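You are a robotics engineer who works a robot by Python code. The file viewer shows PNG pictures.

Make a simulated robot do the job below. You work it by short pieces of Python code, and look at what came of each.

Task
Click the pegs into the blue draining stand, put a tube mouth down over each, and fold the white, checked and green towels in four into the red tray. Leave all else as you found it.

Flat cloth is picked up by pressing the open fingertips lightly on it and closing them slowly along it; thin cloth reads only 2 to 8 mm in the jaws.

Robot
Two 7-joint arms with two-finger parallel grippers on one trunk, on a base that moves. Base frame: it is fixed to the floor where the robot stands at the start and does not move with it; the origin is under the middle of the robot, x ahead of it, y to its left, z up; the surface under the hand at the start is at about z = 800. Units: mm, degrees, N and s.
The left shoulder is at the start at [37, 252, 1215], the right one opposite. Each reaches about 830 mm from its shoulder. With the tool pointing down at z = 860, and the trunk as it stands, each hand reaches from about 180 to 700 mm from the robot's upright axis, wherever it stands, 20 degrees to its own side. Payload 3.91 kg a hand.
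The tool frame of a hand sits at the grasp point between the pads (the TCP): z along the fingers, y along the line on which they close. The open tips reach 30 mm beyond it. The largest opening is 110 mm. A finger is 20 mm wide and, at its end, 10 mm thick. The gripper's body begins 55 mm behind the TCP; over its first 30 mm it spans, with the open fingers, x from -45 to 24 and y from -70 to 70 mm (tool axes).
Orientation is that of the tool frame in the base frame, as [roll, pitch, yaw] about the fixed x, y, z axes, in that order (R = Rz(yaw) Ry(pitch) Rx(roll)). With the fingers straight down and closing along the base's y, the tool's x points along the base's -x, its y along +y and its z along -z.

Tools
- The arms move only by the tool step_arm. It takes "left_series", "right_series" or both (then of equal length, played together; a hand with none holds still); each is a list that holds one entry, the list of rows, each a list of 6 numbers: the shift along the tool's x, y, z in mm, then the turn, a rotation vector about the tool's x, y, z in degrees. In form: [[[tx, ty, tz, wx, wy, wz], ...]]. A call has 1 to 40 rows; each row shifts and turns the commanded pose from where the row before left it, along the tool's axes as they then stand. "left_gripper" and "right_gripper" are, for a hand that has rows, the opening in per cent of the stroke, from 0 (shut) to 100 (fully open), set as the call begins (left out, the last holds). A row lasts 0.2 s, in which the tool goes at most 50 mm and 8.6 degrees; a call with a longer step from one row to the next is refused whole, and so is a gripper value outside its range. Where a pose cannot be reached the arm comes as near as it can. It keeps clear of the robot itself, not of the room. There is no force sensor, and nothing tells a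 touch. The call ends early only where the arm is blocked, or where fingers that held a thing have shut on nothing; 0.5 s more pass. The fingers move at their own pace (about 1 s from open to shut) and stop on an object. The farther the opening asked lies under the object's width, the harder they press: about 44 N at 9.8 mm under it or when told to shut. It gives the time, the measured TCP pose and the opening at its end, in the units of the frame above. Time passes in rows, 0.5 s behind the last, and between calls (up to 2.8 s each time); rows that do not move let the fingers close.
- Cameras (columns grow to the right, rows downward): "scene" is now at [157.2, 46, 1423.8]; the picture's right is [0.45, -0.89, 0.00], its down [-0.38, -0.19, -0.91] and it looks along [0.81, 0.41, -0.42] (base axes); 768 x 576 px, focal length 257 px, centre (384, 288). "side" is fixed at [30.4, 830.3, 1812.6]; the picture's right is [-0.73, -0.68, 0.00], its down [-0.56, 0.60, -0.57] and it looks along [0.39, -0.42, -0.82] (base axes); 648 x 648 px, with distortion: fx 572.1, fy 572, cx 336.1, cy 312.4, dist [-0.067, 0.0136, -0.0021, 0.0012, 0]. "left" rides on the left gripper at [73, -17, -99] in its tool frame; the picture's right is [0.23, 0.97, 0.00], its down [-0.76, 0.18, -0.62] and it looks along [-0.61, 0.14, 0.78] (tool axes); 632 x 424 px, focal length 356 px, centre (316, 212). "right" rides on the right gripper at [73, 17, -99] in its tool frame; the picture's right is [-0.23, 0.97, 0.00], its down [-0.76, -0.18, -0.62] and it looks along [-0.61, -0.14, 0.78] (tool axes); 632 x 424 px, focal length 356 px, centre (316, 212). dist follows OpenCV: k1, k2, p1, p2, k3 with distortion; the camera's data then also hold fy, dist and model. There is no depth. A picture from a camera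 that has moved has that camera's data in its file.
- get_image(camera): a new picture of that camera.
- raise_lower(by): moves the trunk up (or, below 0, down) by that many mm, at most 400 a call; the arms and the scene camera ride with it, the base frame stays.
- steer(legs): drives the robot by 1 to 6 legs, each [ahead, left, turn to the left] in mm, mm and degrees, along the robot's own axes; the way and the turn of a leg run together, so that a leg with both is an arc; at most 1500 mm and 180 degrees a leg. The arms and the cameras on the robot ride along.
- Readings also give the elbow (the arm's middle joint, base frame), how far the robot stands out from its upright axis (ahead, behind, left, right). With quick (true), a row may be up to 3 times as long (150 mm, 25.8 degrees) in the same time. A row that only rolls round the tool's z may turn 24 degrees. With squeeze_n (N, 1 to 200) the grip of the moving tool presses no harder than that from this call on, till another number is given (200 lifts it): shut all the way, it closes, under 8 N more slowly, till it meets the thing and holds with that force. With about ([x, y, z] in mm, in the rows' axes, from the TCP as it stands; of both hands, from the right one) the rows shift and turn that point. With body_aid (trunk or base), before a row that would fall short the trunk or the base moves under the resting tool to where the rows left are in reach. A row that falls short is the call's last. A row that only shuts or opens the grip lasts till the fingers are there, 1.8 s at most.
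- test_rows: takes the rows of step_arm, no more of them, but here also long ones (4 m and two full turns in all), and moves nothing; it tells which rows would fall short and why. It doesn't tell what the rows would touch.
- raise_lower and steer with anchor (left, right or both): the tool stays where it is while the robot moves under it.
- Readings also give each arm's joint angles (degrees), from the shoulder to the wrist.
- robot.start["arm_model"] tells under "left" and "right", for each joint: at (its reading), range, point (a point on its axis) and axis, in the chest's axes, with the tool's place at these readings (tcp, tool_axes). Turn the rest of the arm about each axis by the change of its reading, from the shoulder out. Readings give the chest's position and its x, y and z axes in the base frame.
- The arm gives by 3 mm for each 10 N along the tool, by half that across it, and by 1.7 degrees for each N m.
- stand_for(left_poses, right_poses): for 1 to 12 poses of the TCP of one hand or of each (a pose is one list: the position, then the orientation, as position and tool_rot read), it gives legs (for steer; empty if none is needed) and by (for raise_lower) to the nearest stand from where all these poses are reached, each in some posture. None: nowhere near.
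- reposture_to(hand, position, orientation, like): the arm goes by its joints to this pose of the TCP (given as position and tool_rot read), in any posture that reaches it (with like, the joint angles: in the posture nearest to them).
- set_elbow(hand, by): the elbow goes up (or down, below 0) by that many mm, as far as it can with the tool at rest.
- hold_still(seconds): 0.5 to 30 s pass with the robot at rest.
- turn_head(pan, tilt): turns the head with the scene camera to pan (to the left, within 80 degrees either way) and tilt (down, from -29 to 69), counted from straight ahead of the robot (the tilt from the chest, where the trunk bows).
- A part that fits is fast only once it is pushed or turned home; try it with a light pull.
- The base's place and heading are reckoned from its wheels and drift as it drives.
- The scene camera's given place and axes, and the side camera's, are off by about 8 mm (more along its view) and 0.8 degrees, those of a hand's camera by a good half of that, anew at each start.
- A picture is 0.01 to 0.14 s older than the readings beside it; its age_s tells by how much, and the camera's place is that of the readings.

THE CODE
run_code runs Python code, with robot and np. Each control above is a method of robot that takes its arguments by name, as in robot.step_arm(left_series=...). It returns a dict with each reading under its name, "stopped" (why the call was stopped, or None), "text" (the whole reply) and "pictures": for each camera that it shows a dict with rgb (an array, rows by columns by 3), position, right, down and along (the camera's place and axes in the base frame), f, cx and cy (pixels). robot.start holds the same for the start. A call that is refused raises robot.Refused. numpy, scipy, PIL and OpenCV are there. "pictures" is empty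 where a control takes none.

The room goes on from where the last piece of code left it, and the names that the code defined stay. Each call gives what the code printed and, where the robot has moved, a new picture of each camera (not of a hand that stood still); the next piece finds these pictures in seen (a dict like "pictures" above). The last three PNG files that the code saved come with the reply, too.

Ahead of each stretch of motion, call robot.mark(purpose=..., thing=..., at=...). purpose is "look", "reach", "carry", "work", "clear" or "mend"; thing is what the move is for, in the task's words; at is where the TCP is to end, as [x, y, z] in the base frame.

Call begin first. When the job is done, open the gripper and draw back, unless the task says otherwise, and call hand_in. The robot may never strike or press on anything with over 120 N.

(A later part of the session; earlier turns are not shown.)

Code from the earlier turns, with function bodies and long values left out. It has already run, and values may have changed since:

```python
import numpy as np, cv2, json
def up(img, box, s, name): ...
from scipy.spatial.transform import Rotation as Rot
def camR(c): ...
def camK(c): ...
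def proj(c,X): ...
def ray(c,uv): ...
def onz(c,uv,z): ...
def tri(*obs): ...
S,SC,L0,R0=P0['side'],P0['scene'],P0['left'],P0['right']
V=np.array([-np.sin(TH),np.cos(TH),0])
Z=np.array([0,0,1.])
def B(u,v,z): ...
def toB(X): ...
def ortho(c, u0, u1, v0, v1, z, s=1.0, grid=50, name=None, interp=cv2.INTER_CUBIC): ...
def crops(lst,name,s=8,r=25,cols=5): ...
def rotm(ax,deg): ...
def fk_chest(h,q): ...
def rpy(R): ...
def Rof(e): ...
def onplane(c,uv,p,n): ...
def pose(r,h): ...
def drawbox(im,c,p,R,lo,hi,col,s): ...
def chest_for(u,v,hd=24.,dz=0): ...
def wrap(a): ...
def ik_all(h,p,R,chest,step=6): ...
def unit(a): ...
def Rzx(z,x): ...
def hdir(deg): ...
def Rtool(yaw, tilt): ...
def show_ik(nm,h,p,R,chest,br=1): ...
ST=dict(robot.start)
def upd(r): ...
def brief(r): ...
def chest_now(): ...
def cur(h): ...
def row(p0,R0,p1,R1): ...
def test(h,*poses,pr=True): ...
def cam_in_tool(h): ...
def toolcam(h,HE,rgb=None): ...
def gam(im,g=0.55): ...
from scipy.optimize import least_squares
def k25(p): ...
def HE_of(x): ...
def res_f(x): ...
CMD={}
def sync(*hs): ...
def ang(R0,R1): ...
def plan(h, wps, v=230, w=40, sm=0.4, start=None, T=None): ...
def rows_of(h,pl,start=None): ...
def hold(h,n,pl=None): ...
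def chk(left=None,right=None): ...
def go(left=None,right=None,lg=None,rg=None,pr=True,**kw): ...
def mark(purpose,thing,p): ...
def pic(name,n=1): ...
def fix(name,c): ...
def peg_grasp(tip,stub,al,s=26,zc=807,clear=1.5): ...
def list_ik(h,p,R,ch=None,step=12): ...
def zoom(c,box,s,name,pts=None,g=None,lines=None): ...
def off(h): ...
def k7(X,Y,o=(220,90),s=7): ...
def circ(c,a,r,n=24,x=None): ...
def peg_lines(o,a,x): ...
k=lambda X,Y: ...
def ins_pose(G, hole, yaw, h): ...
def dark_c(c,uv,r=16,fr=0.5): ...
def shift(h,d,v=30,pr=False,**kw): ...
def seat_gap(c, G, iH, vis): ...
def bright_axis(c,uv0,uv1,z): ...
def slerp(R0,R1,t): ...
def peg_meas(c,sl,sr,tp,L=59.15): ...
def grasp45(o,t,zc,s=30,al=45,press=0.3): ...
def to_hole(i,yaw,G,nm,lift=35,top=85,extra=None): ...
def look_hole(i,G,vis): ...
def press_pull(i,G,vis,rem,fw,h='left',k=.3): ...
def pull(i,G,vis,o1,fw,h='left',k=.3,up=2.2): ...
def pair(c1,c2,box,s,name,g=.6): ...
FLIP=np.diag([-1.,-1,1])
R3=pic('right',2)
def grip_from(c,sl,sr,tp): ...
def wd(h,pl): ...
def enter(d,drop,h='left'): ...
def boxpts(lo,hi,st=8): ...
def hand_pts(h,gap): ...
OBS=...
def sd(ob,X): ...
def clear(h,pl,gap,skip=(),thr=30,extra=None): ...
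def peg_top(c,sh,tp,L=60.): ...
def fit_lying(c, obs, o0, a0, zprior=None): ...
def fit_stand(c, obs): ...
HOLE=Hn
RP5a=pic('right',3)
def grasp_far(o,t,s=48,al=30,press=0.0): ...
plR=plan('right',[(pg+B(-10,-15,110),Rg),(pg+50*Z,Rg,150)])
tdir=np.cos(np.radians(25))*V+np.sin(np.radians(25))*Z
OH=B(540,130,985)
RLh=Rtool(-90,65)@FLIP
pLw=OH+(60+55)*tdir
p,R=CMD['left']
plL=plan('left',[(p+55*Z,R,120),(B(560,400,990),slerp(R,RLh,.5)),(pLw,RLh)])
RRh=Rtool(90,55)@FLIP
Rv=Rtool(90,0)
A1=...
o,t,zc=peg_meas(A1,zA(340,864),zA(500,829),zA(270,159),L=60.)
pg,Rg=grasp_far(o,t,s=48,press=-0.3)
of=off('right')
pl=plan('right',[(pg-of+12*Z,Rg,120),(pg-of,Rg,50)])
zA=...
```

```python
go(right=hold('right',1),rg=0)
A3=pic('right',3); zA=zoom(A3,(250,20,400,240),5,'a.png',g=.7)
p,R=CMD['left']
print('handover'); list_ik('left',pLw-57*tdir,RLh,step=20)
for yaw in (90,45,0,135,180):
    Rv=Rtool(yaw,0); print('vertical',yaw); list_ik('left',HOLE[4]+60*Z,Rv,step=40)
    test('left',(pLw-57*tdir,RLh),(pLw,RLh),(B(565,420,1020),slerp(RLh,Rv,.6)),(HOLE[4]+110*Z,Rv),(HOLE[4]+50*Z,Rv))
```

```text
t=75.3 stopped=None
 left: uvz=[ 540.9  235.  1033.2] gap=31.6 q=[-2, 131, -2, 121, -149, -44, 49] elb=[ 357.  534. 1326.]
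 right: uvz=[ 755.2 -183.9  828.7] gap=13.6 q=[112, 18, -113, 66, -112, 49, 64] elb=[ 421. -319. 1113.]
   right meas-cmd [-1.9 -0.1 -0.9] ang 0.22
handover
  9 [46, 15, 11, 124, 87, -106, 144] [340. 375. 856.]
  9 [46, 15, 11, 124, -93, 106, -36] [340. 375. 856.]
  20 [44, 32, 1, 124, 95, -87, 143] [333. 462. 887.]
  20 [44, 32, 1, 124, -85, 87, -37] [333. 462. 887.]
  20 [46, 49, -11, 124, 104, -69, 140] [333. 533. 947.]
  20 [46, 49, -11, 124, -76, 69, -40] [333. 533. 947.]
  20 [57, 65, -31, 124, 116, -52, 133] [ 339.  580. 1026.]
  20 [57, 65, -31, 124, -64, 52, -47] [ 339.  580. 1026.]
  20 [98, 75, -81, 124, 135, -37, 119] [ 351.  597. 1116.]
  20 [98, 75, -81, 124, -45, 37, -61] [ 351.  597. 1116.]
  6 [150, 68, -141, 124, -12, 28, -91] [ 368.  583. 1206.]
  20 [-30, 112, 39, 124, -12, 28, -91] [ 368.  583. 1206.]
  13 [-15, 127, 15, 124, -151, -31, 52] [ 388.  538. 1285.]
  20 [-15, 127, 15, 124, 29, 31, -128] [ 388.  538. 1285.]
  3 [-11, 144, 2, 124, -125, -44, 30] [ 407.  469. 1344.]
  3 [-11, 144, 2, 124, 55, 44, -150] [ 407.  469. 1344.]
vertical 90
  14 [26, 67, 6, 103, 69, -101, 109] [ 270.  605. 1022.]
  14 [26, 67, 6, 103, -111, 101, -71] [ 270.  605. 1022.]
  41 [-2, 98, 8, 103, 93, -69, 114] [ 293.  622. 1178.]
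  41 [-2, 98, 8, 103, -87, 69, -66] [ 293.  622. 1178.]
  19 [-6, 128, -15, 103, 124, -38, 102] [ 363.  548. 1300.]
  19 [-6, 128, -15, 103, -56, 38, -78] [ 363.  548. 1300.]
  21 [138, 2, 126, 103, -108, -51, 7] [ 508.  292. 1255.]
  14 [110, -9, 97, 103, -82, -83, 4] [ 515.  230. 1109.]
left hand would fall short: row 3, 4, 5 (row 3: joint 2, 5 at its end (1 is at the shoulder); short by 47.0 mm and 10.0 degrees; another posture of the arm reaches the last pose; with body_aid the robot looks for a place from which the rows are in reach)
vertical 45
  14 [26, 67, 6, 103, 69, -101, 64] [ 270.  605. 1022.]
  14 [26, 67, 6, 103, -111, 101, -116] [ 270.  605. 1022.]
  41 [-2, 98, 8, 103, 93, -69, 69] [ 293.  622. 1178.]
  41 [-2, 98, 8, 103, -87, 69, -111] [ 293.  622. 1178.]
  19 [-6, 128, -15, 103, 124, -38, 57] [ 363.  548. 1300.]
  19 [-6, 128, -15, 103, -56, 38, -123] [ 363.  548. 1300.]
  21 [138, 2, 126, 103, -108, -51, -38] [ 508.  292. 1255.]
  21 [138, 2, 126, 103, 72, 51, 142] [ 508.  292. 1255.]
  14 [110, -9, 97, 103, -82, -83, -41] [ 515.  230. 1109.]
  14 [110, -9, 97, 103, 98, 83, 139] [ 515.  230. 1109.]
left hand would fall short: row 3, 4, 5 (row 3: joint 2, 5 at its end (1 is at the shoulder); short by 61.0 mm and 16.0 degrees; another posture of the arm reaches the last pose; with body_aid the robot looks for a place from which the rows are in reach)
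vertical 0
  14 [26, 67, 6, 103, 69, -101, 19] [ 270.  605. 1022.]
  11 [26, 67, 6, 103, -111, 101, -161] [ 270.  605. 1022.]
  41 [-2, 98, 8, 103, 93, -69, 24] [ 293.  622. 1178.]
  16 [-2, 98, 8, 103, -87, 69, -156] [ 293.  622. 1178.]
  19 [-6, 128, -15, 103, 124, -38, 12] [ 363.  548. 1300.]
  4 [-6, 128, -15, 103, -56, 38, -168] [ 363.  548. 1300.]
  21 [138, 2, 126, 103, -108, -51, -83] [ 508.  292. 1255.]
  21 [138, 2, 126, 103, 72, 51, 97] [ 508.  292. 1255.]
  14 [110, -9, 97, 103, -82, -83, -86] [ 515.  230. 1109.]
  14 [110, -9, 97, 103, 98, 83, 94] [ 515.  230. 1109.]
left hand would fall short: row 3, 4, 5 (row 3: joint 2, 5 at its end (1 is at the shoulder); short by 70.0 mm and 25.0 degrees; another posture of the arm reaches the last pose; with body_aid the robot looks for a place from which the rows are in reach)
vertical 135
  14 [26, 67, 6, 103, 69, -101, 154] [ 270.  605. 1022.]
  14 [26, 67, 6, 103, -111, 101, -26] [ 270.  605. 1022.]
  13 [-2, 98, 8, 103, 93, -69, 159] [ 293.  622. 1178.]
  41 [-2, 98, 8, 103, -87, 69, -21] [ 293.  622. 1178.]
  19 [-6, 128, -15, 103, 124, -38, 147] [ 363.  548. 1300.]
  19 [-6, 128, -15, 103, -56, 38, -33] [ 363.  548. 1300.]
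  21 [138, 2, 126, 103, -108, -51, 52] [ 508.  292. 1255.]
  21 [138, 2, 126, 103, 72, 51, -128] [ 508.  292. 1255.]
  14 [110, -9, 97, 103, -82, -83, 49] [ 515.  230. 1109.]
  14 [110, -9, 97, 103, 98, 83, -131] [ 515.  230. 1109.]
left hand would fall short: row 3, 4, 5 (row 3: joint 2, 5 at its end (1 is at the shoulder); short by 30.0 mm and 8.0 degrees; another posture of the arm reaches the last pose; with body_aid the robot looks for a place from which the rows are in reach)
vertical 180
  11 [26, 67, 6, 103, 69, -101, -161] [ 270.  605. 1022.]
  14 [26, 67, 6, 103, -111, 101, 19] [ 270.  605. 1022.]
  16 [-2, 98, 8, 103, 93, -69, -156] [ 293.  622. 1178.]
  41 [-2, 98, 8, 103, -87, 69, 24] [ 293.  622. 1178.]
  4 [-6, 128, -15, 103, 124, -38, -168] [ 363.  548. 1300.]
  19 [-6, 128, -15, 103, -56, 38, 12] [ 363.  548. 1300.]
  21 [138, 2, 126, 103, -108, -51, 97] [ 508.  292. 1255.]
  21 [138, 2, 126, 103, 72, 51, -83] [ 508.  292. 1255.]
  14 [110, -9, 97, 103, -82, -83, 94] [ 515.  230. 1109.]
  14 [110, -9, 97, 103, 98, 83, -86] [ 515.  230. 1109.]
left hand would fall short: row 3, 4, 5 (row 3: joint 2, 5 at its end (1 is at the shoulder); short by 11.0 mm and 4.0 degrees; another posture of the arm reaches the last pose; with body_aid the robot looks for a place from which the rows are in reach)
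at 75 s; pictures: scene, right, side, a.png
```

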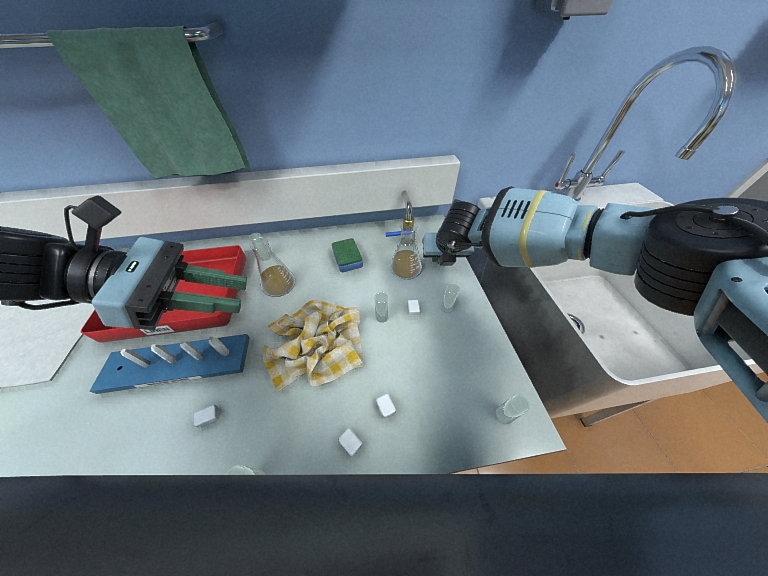

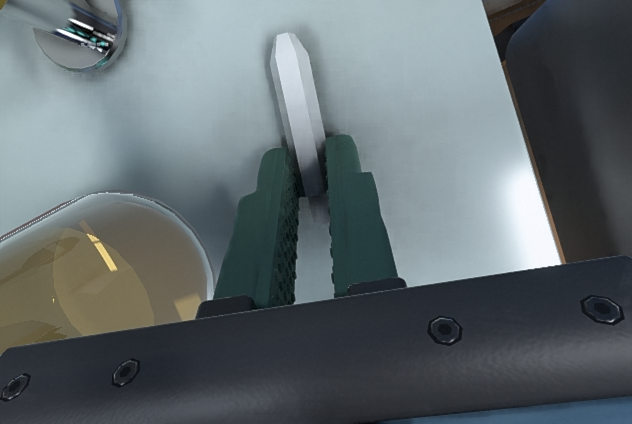

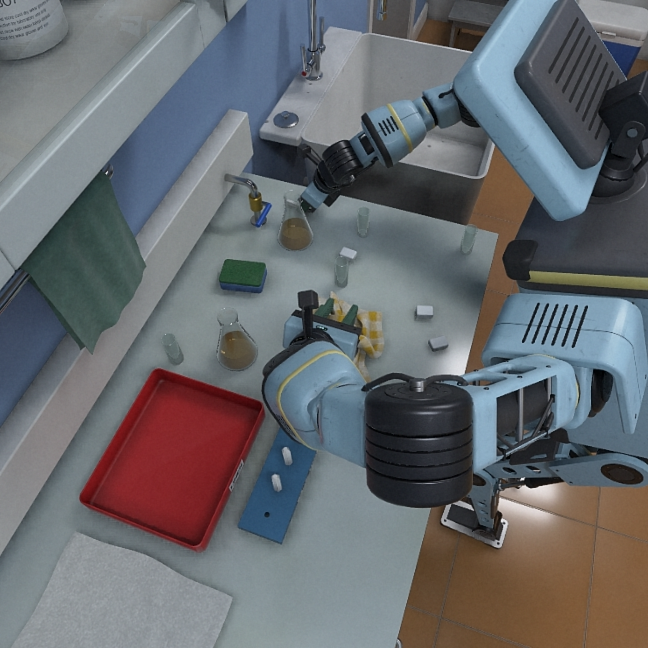

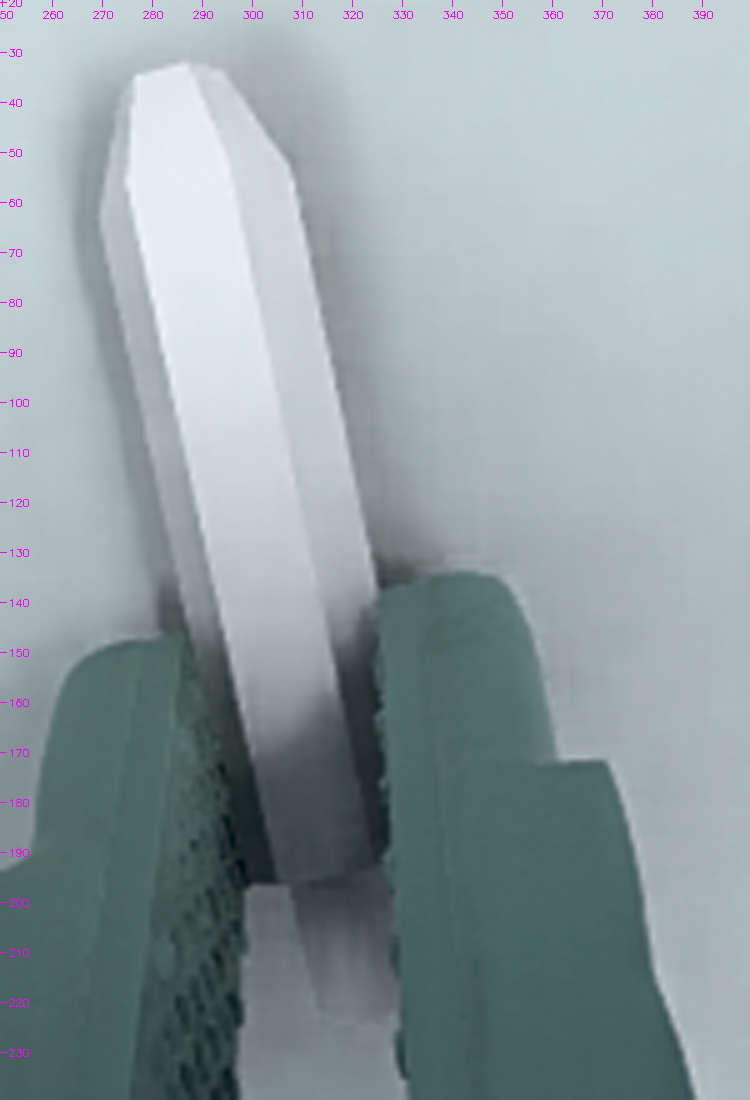

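```python
pH=pLw-57*tdir
for hd,tl in ((-35,45),(-25,50),(-15,55),(-10,45),(0,60),(-20,65)):
    for yaw in (180,135):
        Rv=Rtool(yaw,0); Rm=Rtool(hd,tl)@FLIP
        pl=plan('left',[(pH,RLh),(pLw,RLh),(B(600,400,1010),Rm),(HOLE[4]+130*Z,slerp(Rm,Rv,.7)),(HOLE[4]+70*Z,Rv),(HOLE[4]+50*Z,Rv)])
        r=robot.test_rows(left_series=[rows_of('left',pl)]); print(hd,tl,yaw,len(pl),r['text'][:150])
```

```text
-35 45 180 20 left hand would fall short: row 16, 17, 18 (row 16: joint 2, 5 at its end (1 is at the shoulder); short by 16.0 mm and 5.0 degrees; another posture of
-35 45 135 18 left hand would fall short: row 15, 16, 17 (row 15: joint 2, 5 at its end (1 is at the shoulder); short by 19.0 mm and 6.0 degrees; another posture of
-25 50 180 21 every row is in reach
-25 50 135 20 left hand would fall short: row 17, 18, 19 (row 17: joint 2, 5 at its end (1 is at the shoulder); short by 16.0 mm and 6.0 degrees; another posture of
-15 55 180 22 every row is in reach
-15 55 135 23 every row is in reach
-10 45 180 21 every row is in reach
-10 45 135 23 every row is in reach
0 60 180 24 every row is in reach
0 60 135 26 every row is in reach
-20 65 180 23 every row is in reach
-20 65 135 23 every row is in reach
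at 75 s; pictures: scene, side
```

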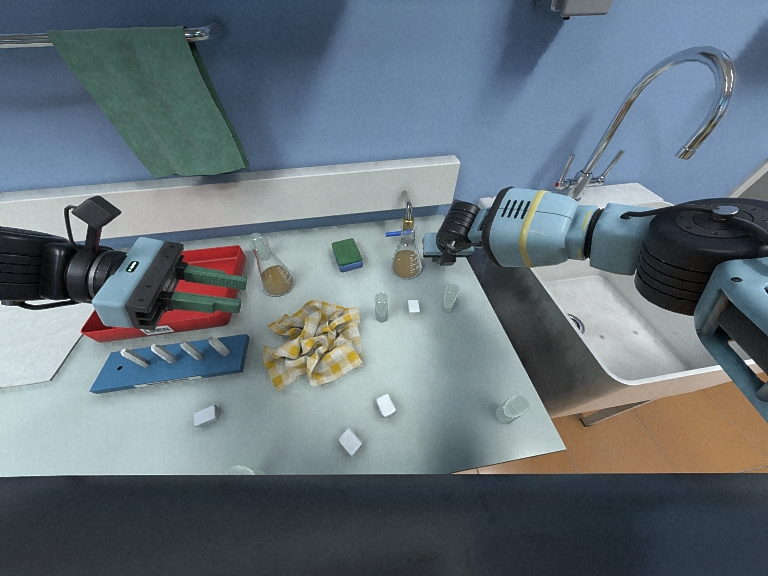

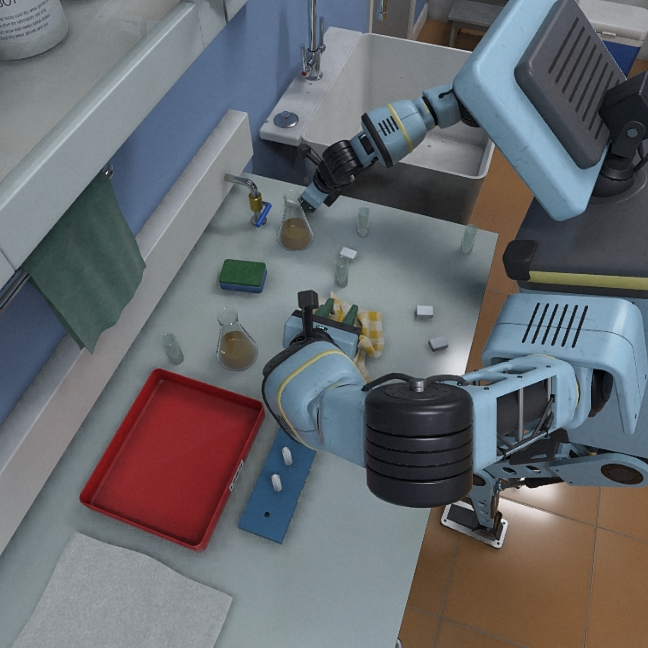

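```python
o,t,zc=peg_top(A3,zA(325,880),zA(162,69))
pt,Rt=A3['tool']; GR=dict(o=Rt.T@(o-pt),a=Rt.T@unit(o-t)); print(GR['o'],GR['a'].round(3).tolist())
RRh=Rtool(90,55)@FLIP; RRh=Rot.align_vectors([-tdir],[RRh@GR['a']])[0].as_matrix()@RRh
pRh=OH-RRh@GR['o']
p,R=CMD['right']
pl=plan('right',[(p+B(-3,-8,45),R,120),(p+B(-45,-12,150),R),(B(590,-60,1015),slerp(R,RRh,.65)),(pRh-35*tdir,RRh),(pRh,RRh,120)])
load=np.array([GR['o']+s*GR['a'] for s in np.arange(-60,12,4.)])
clear('right',pl,14,extra=load)
mark('carry','peg 5',pRh)
if chk(right=pl):
    go(right=pl)
    HR=pic('right',3); HL=pic('left',4)
    pt,Rt=HR['tool']; oo,aa=pt+Rt@GR['o'],Rt@GR['a']
    pl_,Rl_=HL['tool']; ft=[pl_+Rl_@np.array([a*9.1,b*16,29.9]) for a in (1,-1) for b in (1,-1)]
    zA=zoom(HL,(230,20,410,220),6,'a.png',g=.7,lines=peg_lines(oo,aa,Rt[:,1]))
    zB=zoom(HR,(180,0,400,220),5,'b.png',g=.7,lines=peg_lines(oo,aa,Rt[:,1]),pts=ft)
```

```text
axis z 803.2 [ 758.4 -183.8  803.2] [ 817.6 -193.7  803.2]
[-10.2  -0.4  23.3] [-0.866, 0.002, -0.5]
clear right {('flask2', 'fing'): (29, 0), ('bench', 'fing'): (4, 0), ('flask2', 'body'): (13, 0), ('bench', 'load'): (10, 0)}
test(21 rows): every row is in reach
t=79.9 stopped=None
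 left: uvz=[ 541.3  234.6 1033.3] gap=31.6 q=[-2, 131, -2, 121, -149, -44, 49] elb=[ 357.  534. 1326.]
 right: uvz=[ 540.7  116.4 1004.7] gap=13.6 q=[111, 19, -90, 100, -70, 38, -29] elb=[ 420. -324. 1122.]
   right meas-cmd [ 0.3 -0.4 -2. ] ang 0.36
at 80 s; pictures: scene, right, side, a.png, b.png
```

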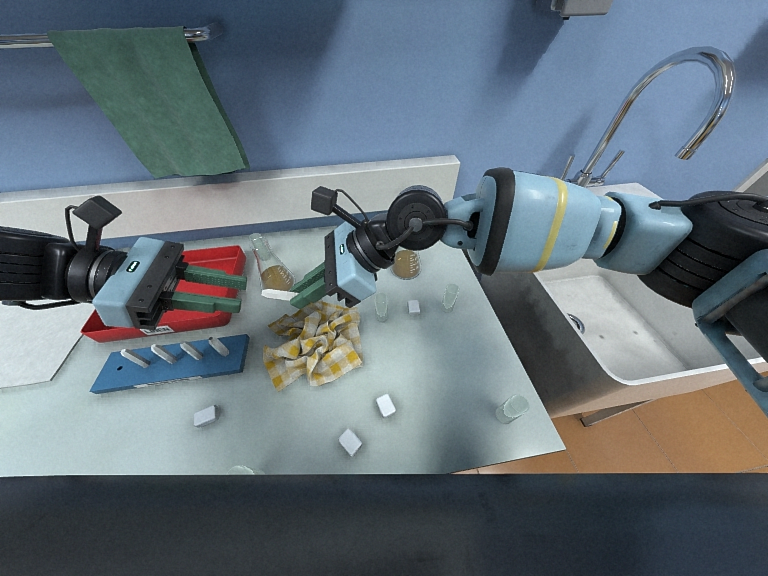

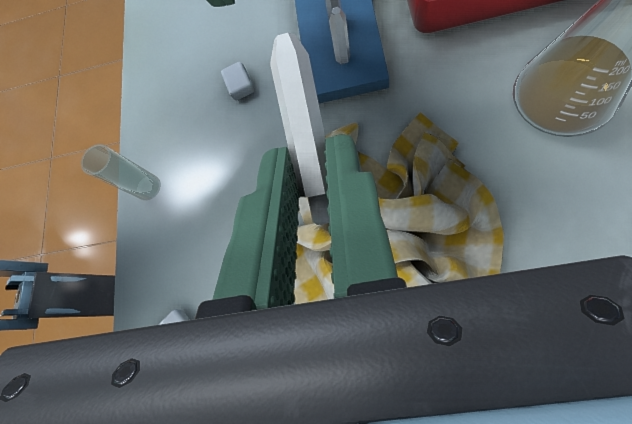

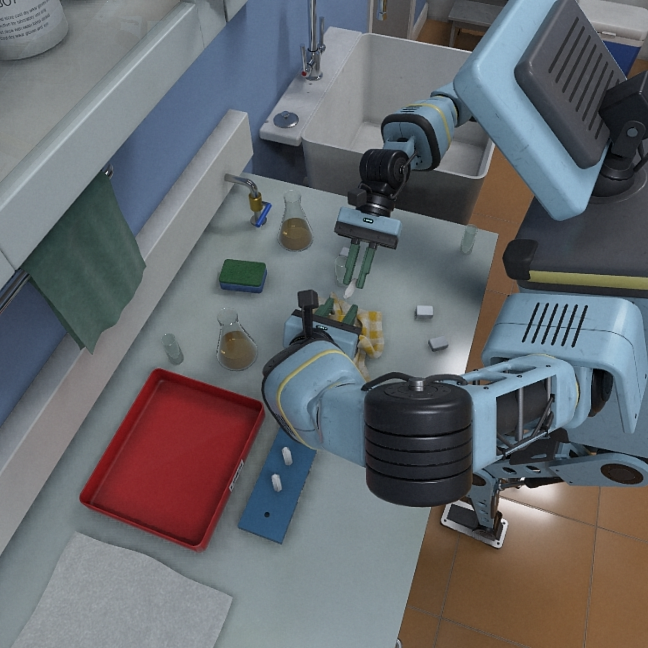

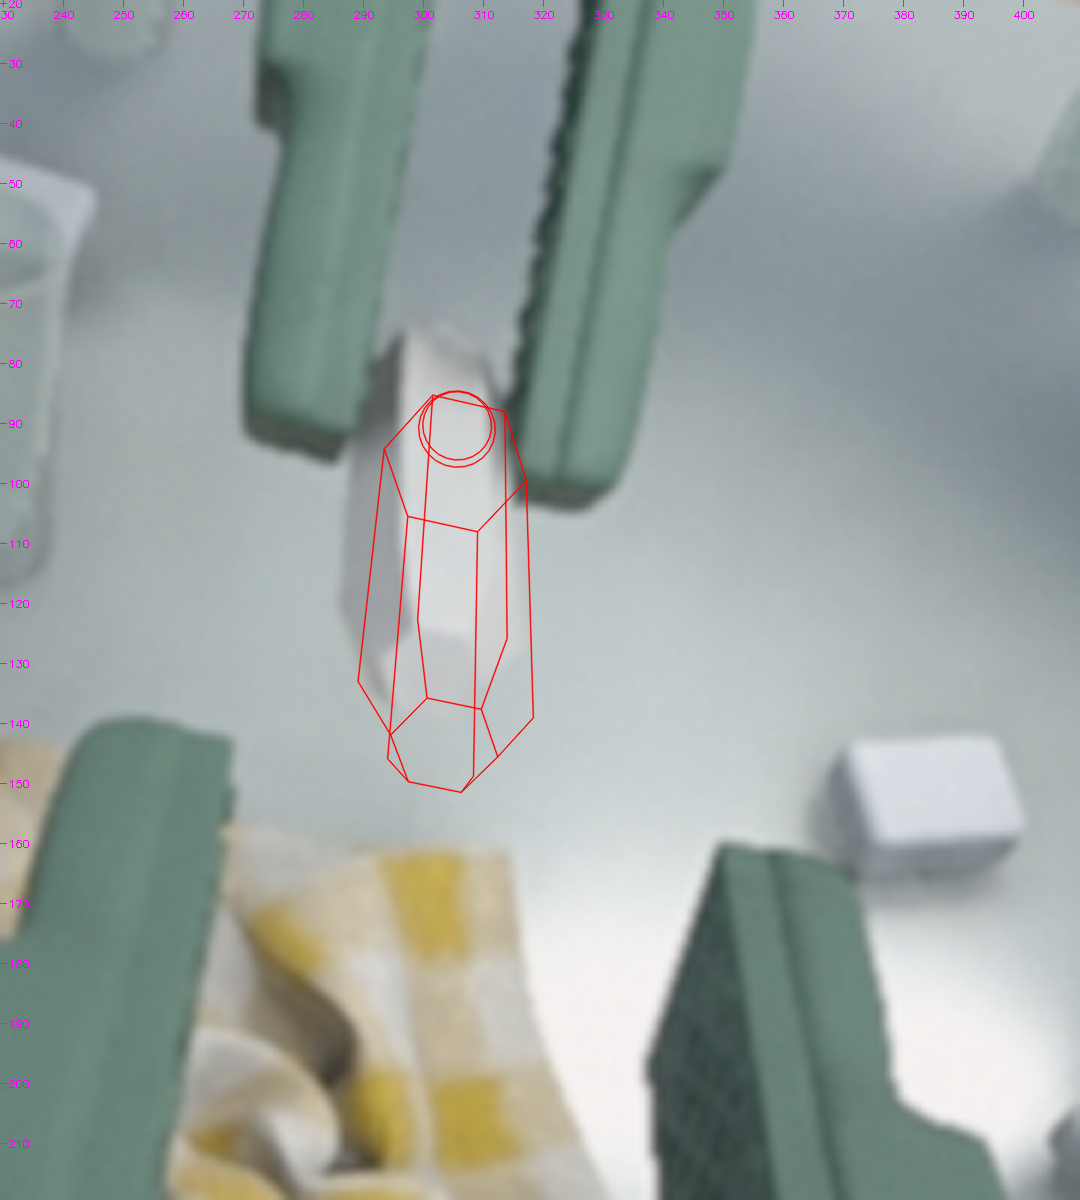

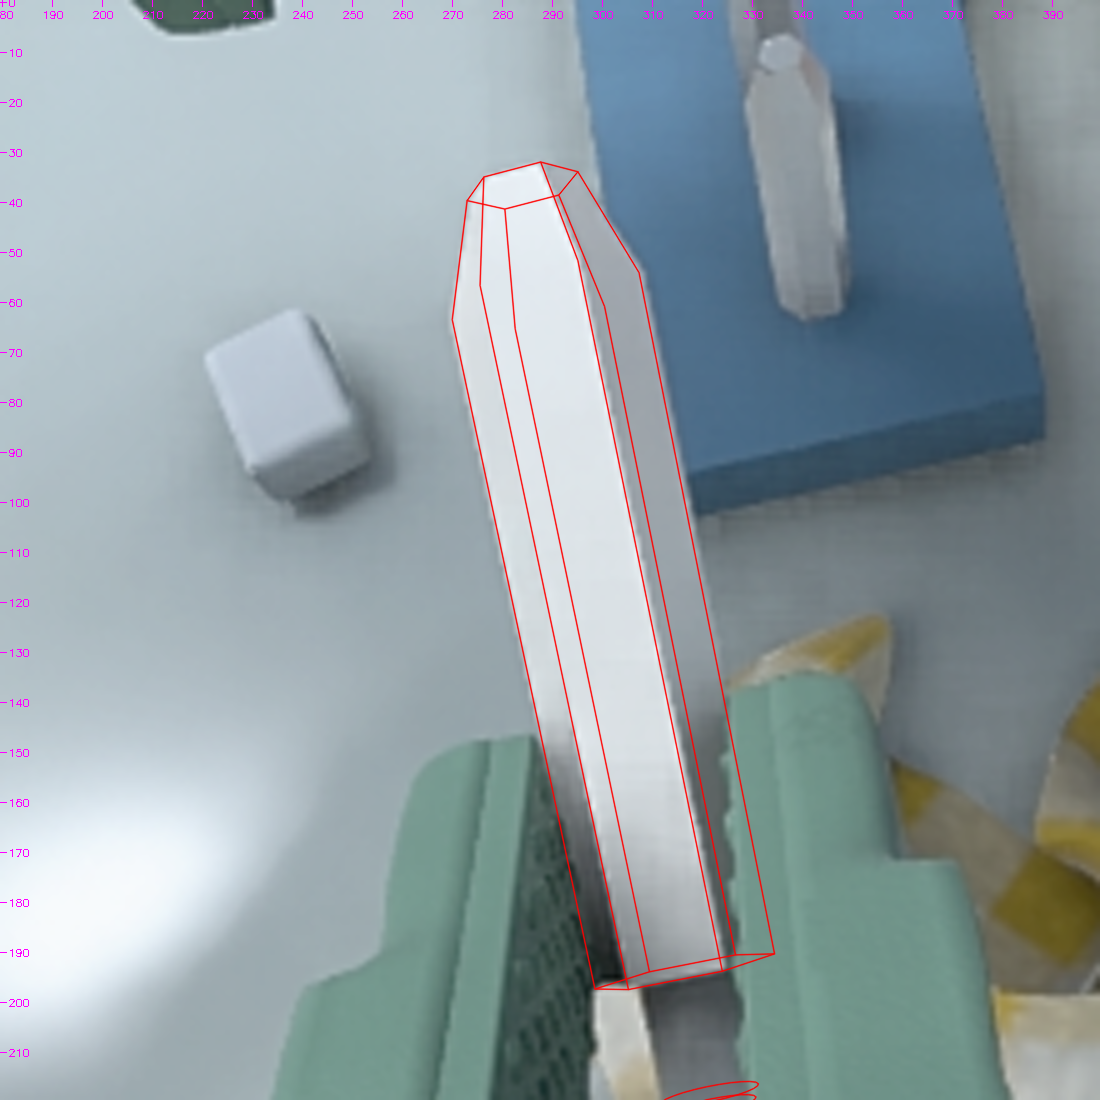

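```python
xr=unit(np.cross(Rt[:,1],aa)); xr=xr*np.sign(xr[2])
Ptop=oo-60*aa+3.7*xr; Psh=oo+6.3*xr
cands={ (a,b):proj(HR,pl_+Rl_@np.array([a*9.1,b*15.9,29.9])) for a in (1,-1) for b in (1,-1)}; print(cands)
FL=pl_+Rl_@np.array([-9.1,15.9,29.9])
def res(d): return np.r_[(proj(HL,Ptop+d)-zA(440,635)),(proj(HL,Psh+d)-zA(442,335))/1.5,(proj(HR,FL-d)-np.array([234.4,3.0]))/1.5,d/8]
so=least_squares(res,np.zeros(3)); DRL=so.x; print(toB(DRL),so.fun.round(1))
# target: left hand coaxial, tips 31 mm down the peg from its point
oL=oo+DRL
RL2=Rzx(aa,RLh[:,0]); pT=oL-aa*(60-31)-30*aa
print(toB(pT),ang(RL2,CMD['left'][1]),toB(pT-pH))
```

```text
{(1, 1): array([213.8, -39.3]), (1, -1): array([304. , -66.3]), (-1, 1): array([232. , -14.3]), (-1, -1): array([310.9, -36.9])}
[ 2.6 -0.   7.5] [-0.4 -0.2  1.6  0.4 -0.6  0.1  0.3  0.1  0.9]
[ 543.4  183.  1015.3] 0.2994361045050507 [3.4 0.4 5.8]
at 80 s; pictures: none, as the robot has not moved
```

```python
mark('reach','peg 5',pT); of=off('left')
pl=plan('left',[(pT-of-42*aa,RL2,80),(pT-of,RL2,100)],sm=.3)
if chk(left=pl):
    go(left=pl,lg=28)
    HR=pic('right',3); HL=pic('left',4)
    pl_,Rl_=HL['tool']; ft=[pl_+Rl_@np.array([a*9.1,b*14,29.9])-DRL for a in (1,-1) for b in (1,-1)]
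    zA=zoom(HL,(230,60,410,260),5,'a.png',g=.7,lines=peg_lines(oo+DRL,aa,Rt[:,1]))
    zB=zoom(HR,(180,0,400,220),5,'b.png',g=.7,pts=ft)
```

```text
test(5 rows): every row is in reach
t=81.4 stopped=None
 left: uvz=[ 543.3  183.  1015.1] gap=28.5 q=[-12, 133, 10, 123, -142, -35, 46] elb=[ 392.  517. 1309.]
 right: uvz=[ 540.6  116.  1004.6] gap=13.6 q=[111, 19, -90, 100, -70, 38, -29] elb=[ 420. -324. 1122.]
   left meas-cmd [ 1.2  0.4 -0.5] ang 0.09
at 81 s; pictures: scene, left, side, a.png, b.png
```

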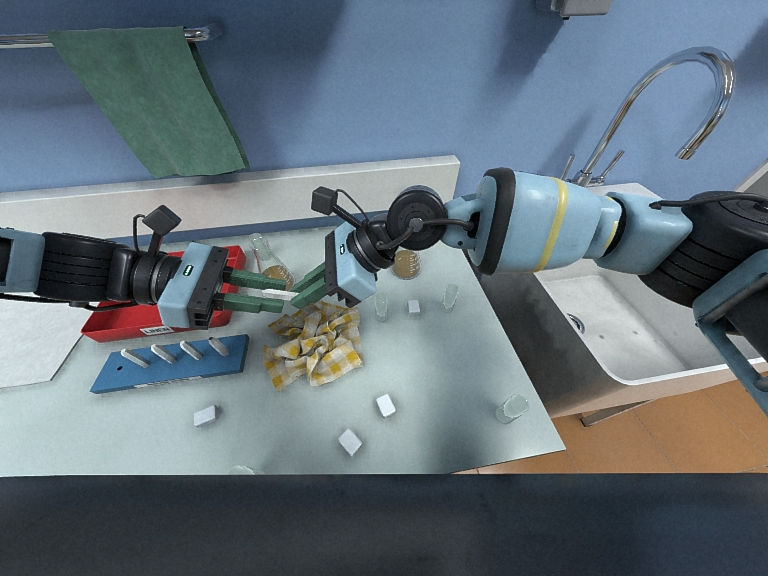

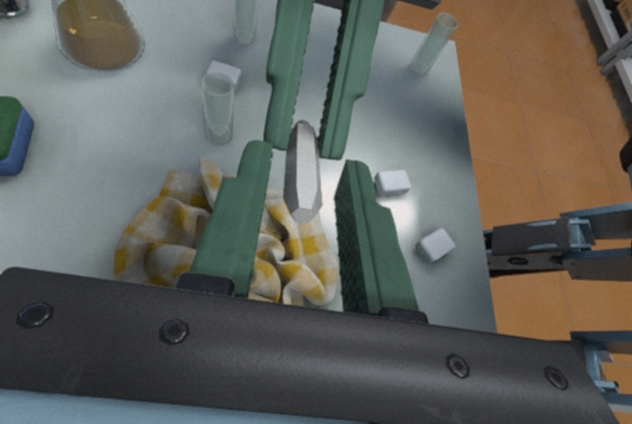

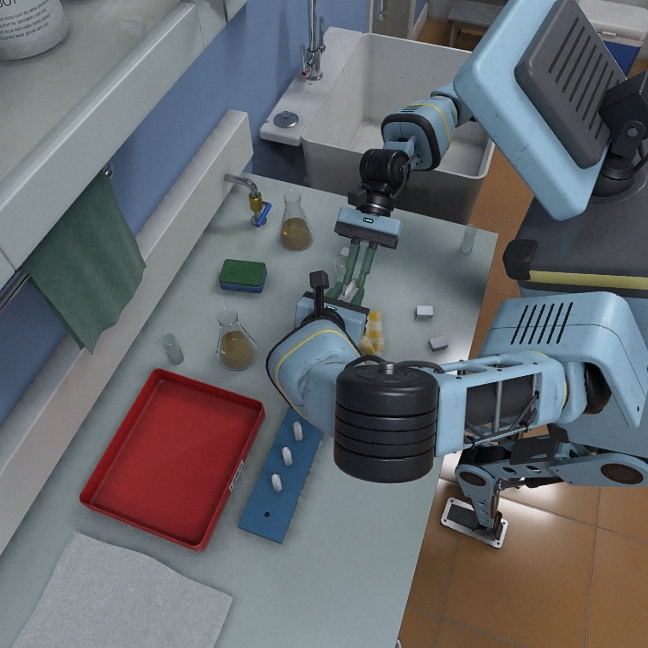

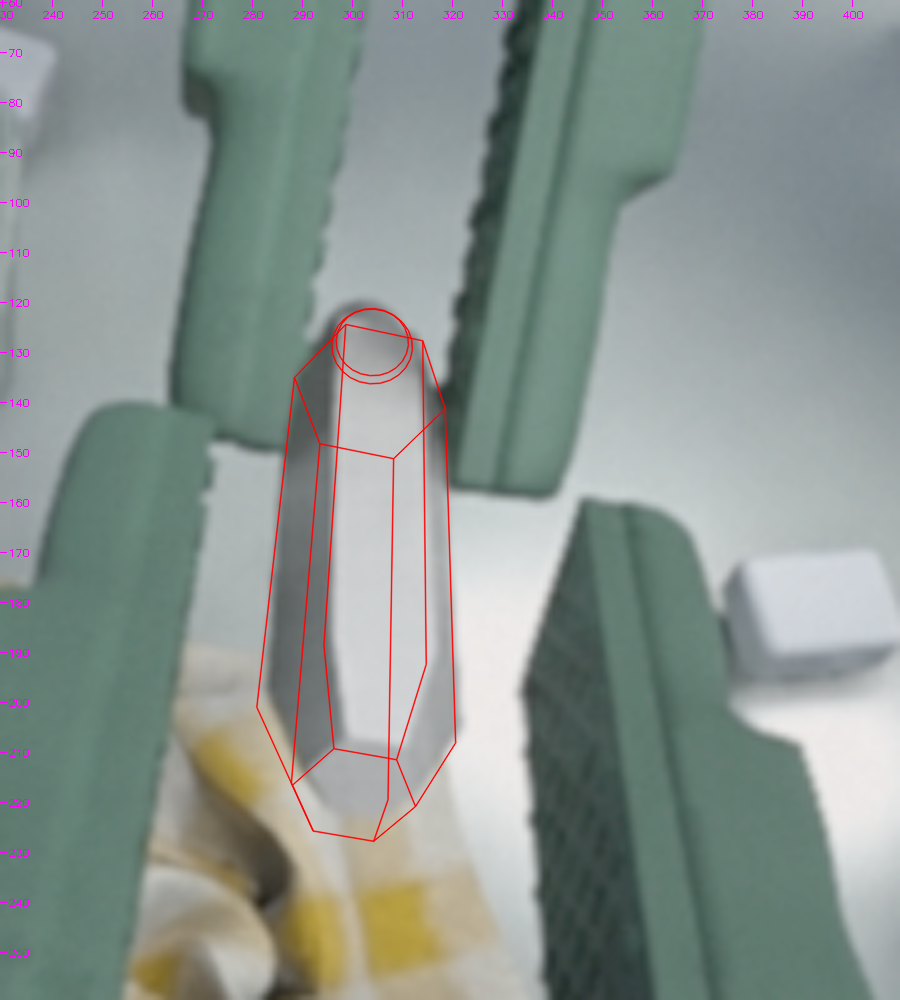

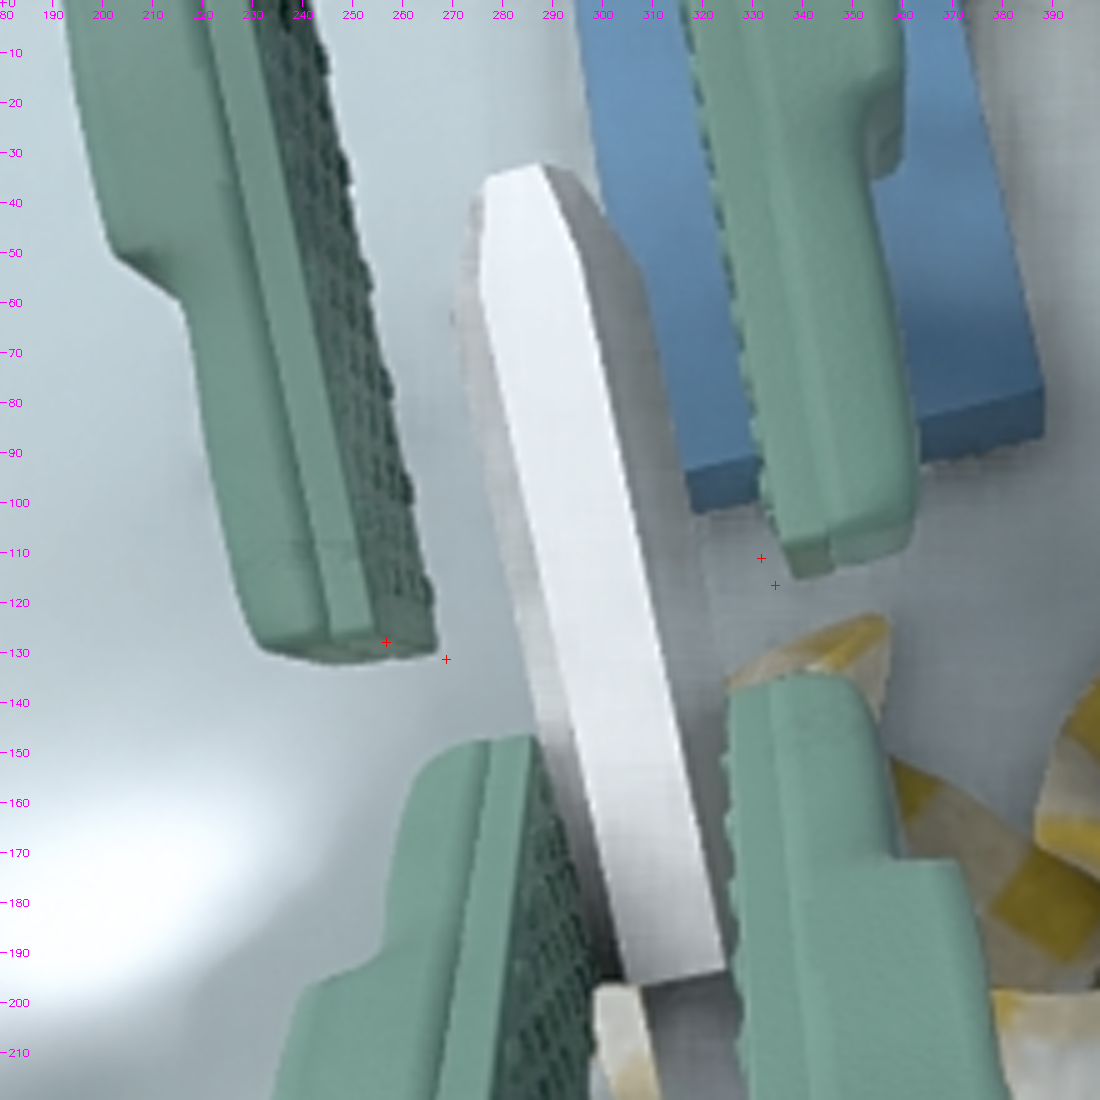

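```python
go(left=hold('left',1),lg=0,pr=False); print(ST['left_finger_gap'])
if 11<ST['left_finger_gap']<16:
    mark('clear','peg 5',CMD['right'][0])
    go(right=hold('right',1),rg=48)
    HL=pic('left',4); HR=pic('right',3)
    zA=zoom(HL,(250,100,370,250),7,'a.png',g=.7)
    zB=zoom(HR,(200,0,400,240),5,'b.png',g=.7)
```

```text
13.6
t=82.7 stopped=None
 left: uvz=[ 543.5  183.  1015.1] gap=13.6 q=[-12, 133, 10, 123, -142, -35, 46] elb=[ 392.  517. 1309.]
 right: uvz=[ 540.3  116.1 1004.5] gap=47.4 q=[112, 19, -91, 101, -71, 37, -29] elb=[ 420. -324. 1123.]
   right meas-cmd [-0.1 -0.7 -2.2] ang 0.34
at 83 s; pictures: scene, right, left, side, a.png, b.png
```

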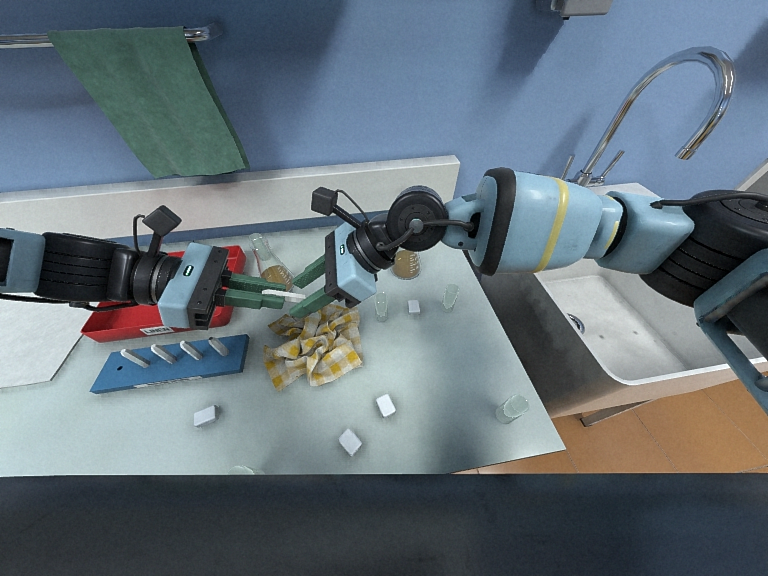

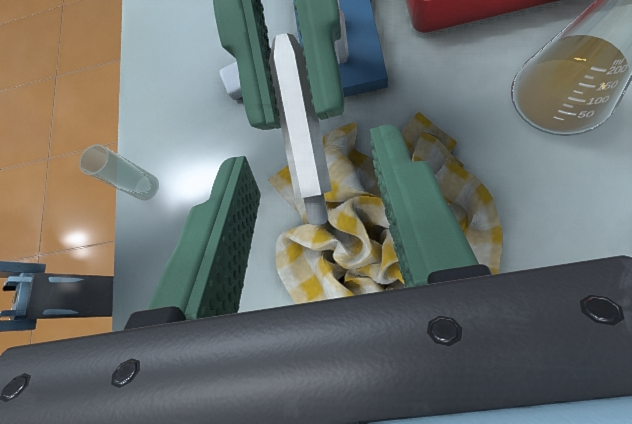

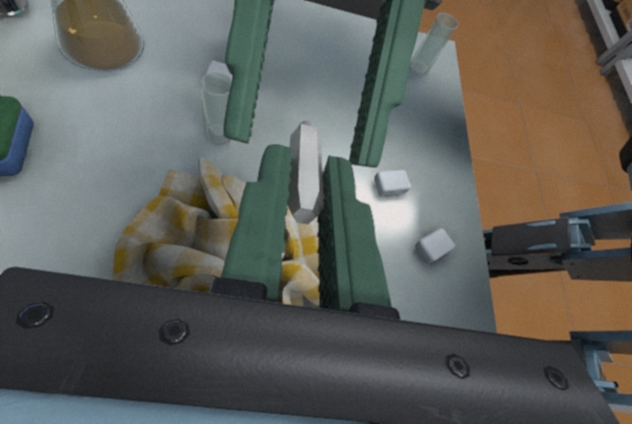

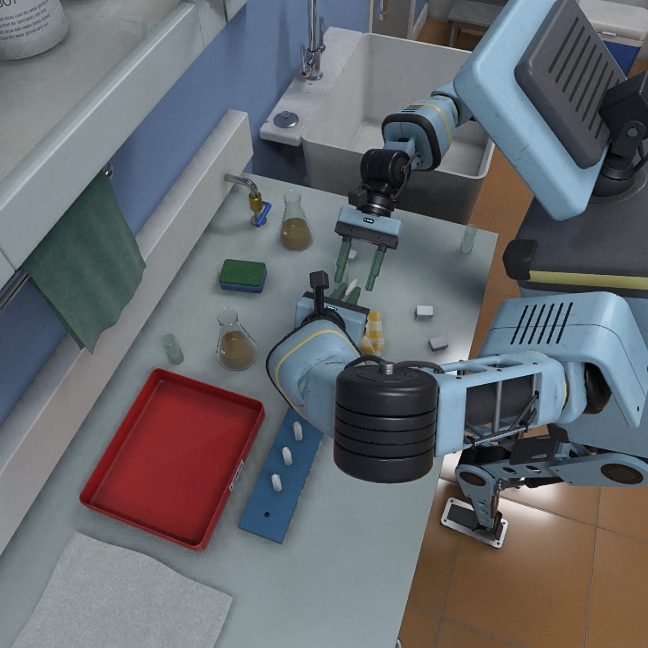

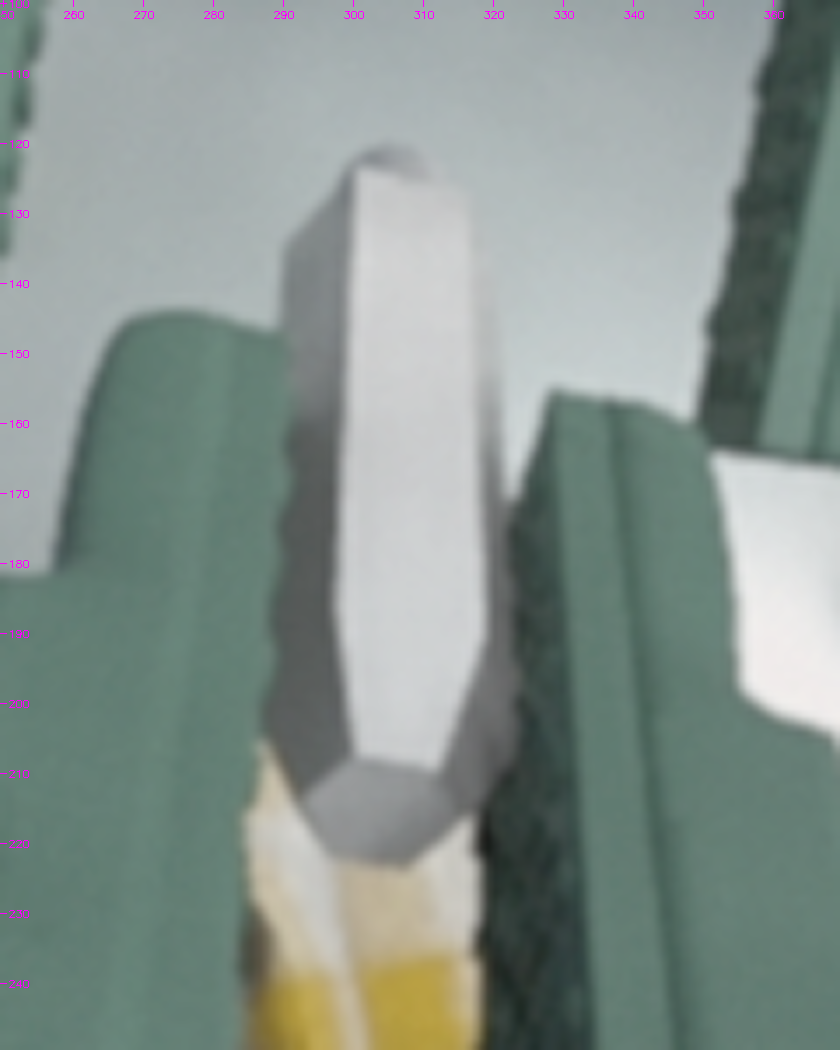

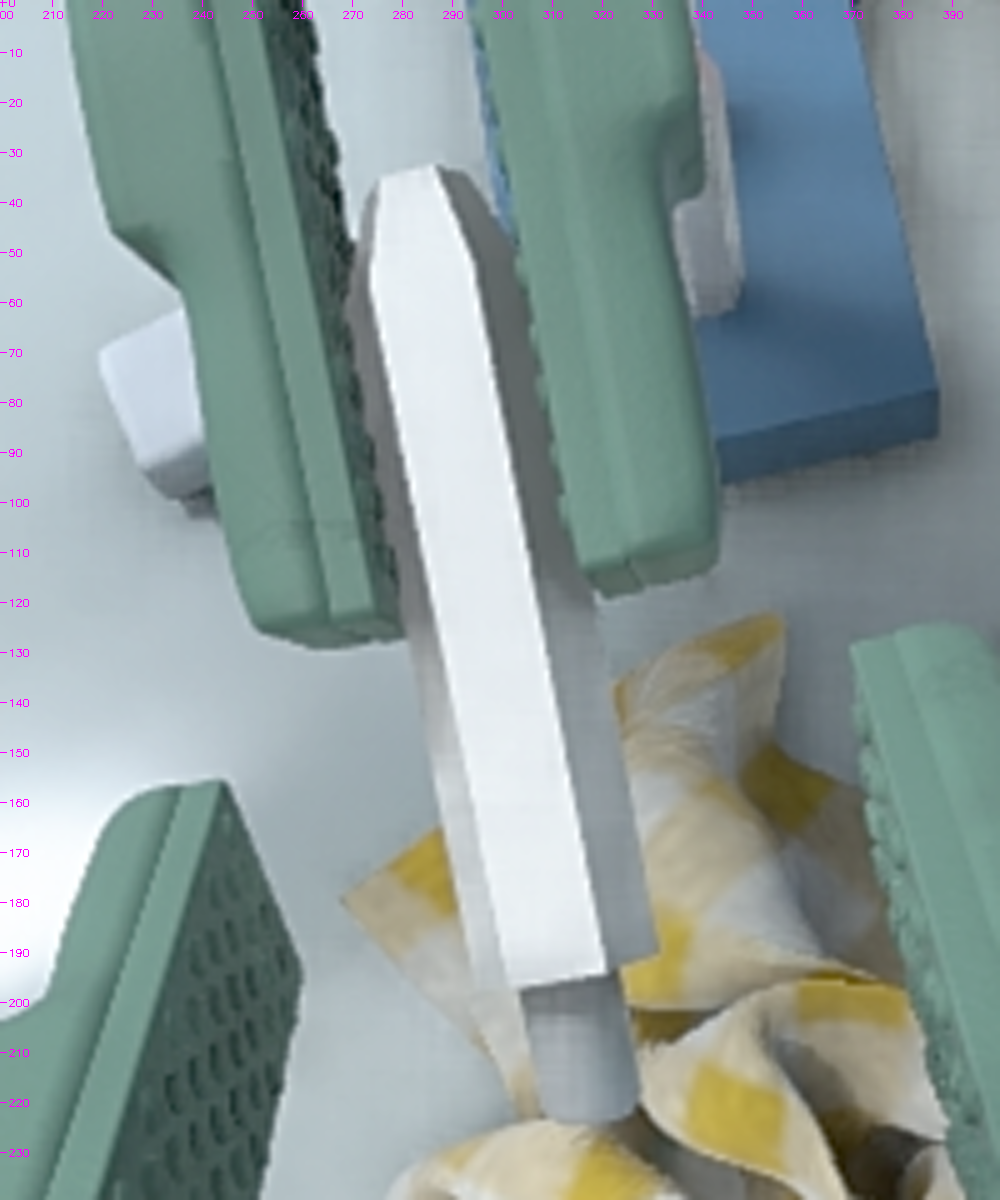

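```python
pl_,Rl_=HL['tool']
def mk(x):
    Rr=Rot.from_rotvec([x[3],x[4],0],degrees=True).as_matrix(); return x[:3],Rr@np.array([0,0,1.]),Rr@np.array([1.,0,0])
def res(x):
    o,a,e=mk(x); d=x[5:8]; W=lambda q:pl_+Rl_@q; r=[]
    for (s,u),uv in (((-60,3.7),zA(399,762)),((-60,-3.7),zA(370,863)),((0,6.4),zA(413,181)),((10.5,4),zA(388,143))): r+=list((proj(HL,W(o+s*a+u*e))-uv)/.7)
    for (s,u),uv in (((-60,3.7),zB(408,170)),((0,6.4),zB(556,980))): r+=list((proj(HR,W(o+s*a+u*e)-d)-uv)/.7)
    for q,uv in (((9.1,-7.3,29.9),zB(582,569)),((9.1,7.3,29.9),zB(369,611))): r+=list((proj(HR,W(np.array(q))-d)-uv)/1.5)
    return np.r_[r,(d-DRL)/2,x[3:5]/1.]
so=least_squares(res,np.r_[0,0,59,0,0,DRL]); print(so.x.round(2).tolist(),so.fun.round(1),toB(so.x[5:8]))
o,a,e=mk(so.x); G=dict(o=o,a=a); DRL=so.x[5:8]
Rv=Rtool(165,0); Rv=Rot.align_vectors([-Z],[Rv@G['a']])[0].as_matrix()@Rv
HOLE=[B(567.5-.5*(i-2),433+50*(i-2),819) for i in range(5)]
p1=HOLE[4]+(11.5+10)*Z-Rv@G['o']-B(1.5,0,-.5); p,R=CMD['left']; Rm=Rtool(-15,55)@FLIP
plL=plan('left',[(p-45*R[:,2],R,160),(B(600,400,1010),Rm),(p1+65*Z,slerp(Rm,Rv,.8)),(p1+20*Z,Rv),(p1,Rv,100)])
load=np.array([G['o']+s*G['a'] for s in np.arange(-60,12,4.)])
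clear('left',plL,14,extra=load)
RT=Rtool(-90,0); pr_,Rr=CMD['right']
plR=plan('right',[(pr_-25*Rr[:,2],Rr,120),(B(600,10,965),slerp(Rr,RT,.8)),(B(611,-6,930),RT,120)])
clear('right',plR,48)
mark('carry','peg 5',p1)
if chk(left=plL,right=plR):
    go(left=plL,right=plR)
    A4=pic('left',4); pt,Rt=A4['tool']
    zA=zoom(A4,(130,40,560,260),3.5,'a.png',g=.7,lines=peg_lines(pt+Rt@G['o'],Rt@G['a'],Rt[:,1])+[circ(H,Z,4.5) for H in HOLE])
    zB=zoom(A4,(260,80,360,170),10,'b.png',g=.7)
```

```text
[0.29, -0.59, 59.22, 0.2, -0.58, 2.92, 0.06, 7.86] [-0.8 -1.2 -1.3  1.6 -0.2 -0.7  3.5  0.6 -2.5  0.4  2.9 -0.2 -1.6 -0.3  0.9  0.   0.2 -0.5  0.2  0.2 -0.6] [ 2.7 -1.1  7.9]
clear left {('peg3', 'fing'): (22, 20), ('stand', 'load'): (13, 20)}
clear right {('T4', 'fing'): (25, 10)}
test(21 rows): every row is in reach
t=87.4 stopped=None
 left: uvz=[566.9 534.  900.3] gap=13.6 q=[6, 112, -9, 104, -74, 56, 5] elb=[ 310.  600. 1252.]
 right: uvz=[610.1  -7.2 928.4] gap=47.4 q=[126, 6, -110, 79, -76, 74, -30] elb=[ 438. -251. 1196.]
   left meas-cmd [2.9 1.1 0.1] ang 0.42
   right meas-cmd [-0.9 -1.2 -1.6] ang 0.20
at 87 s; pictures: scene, right, left, side, a.png, b.png
```

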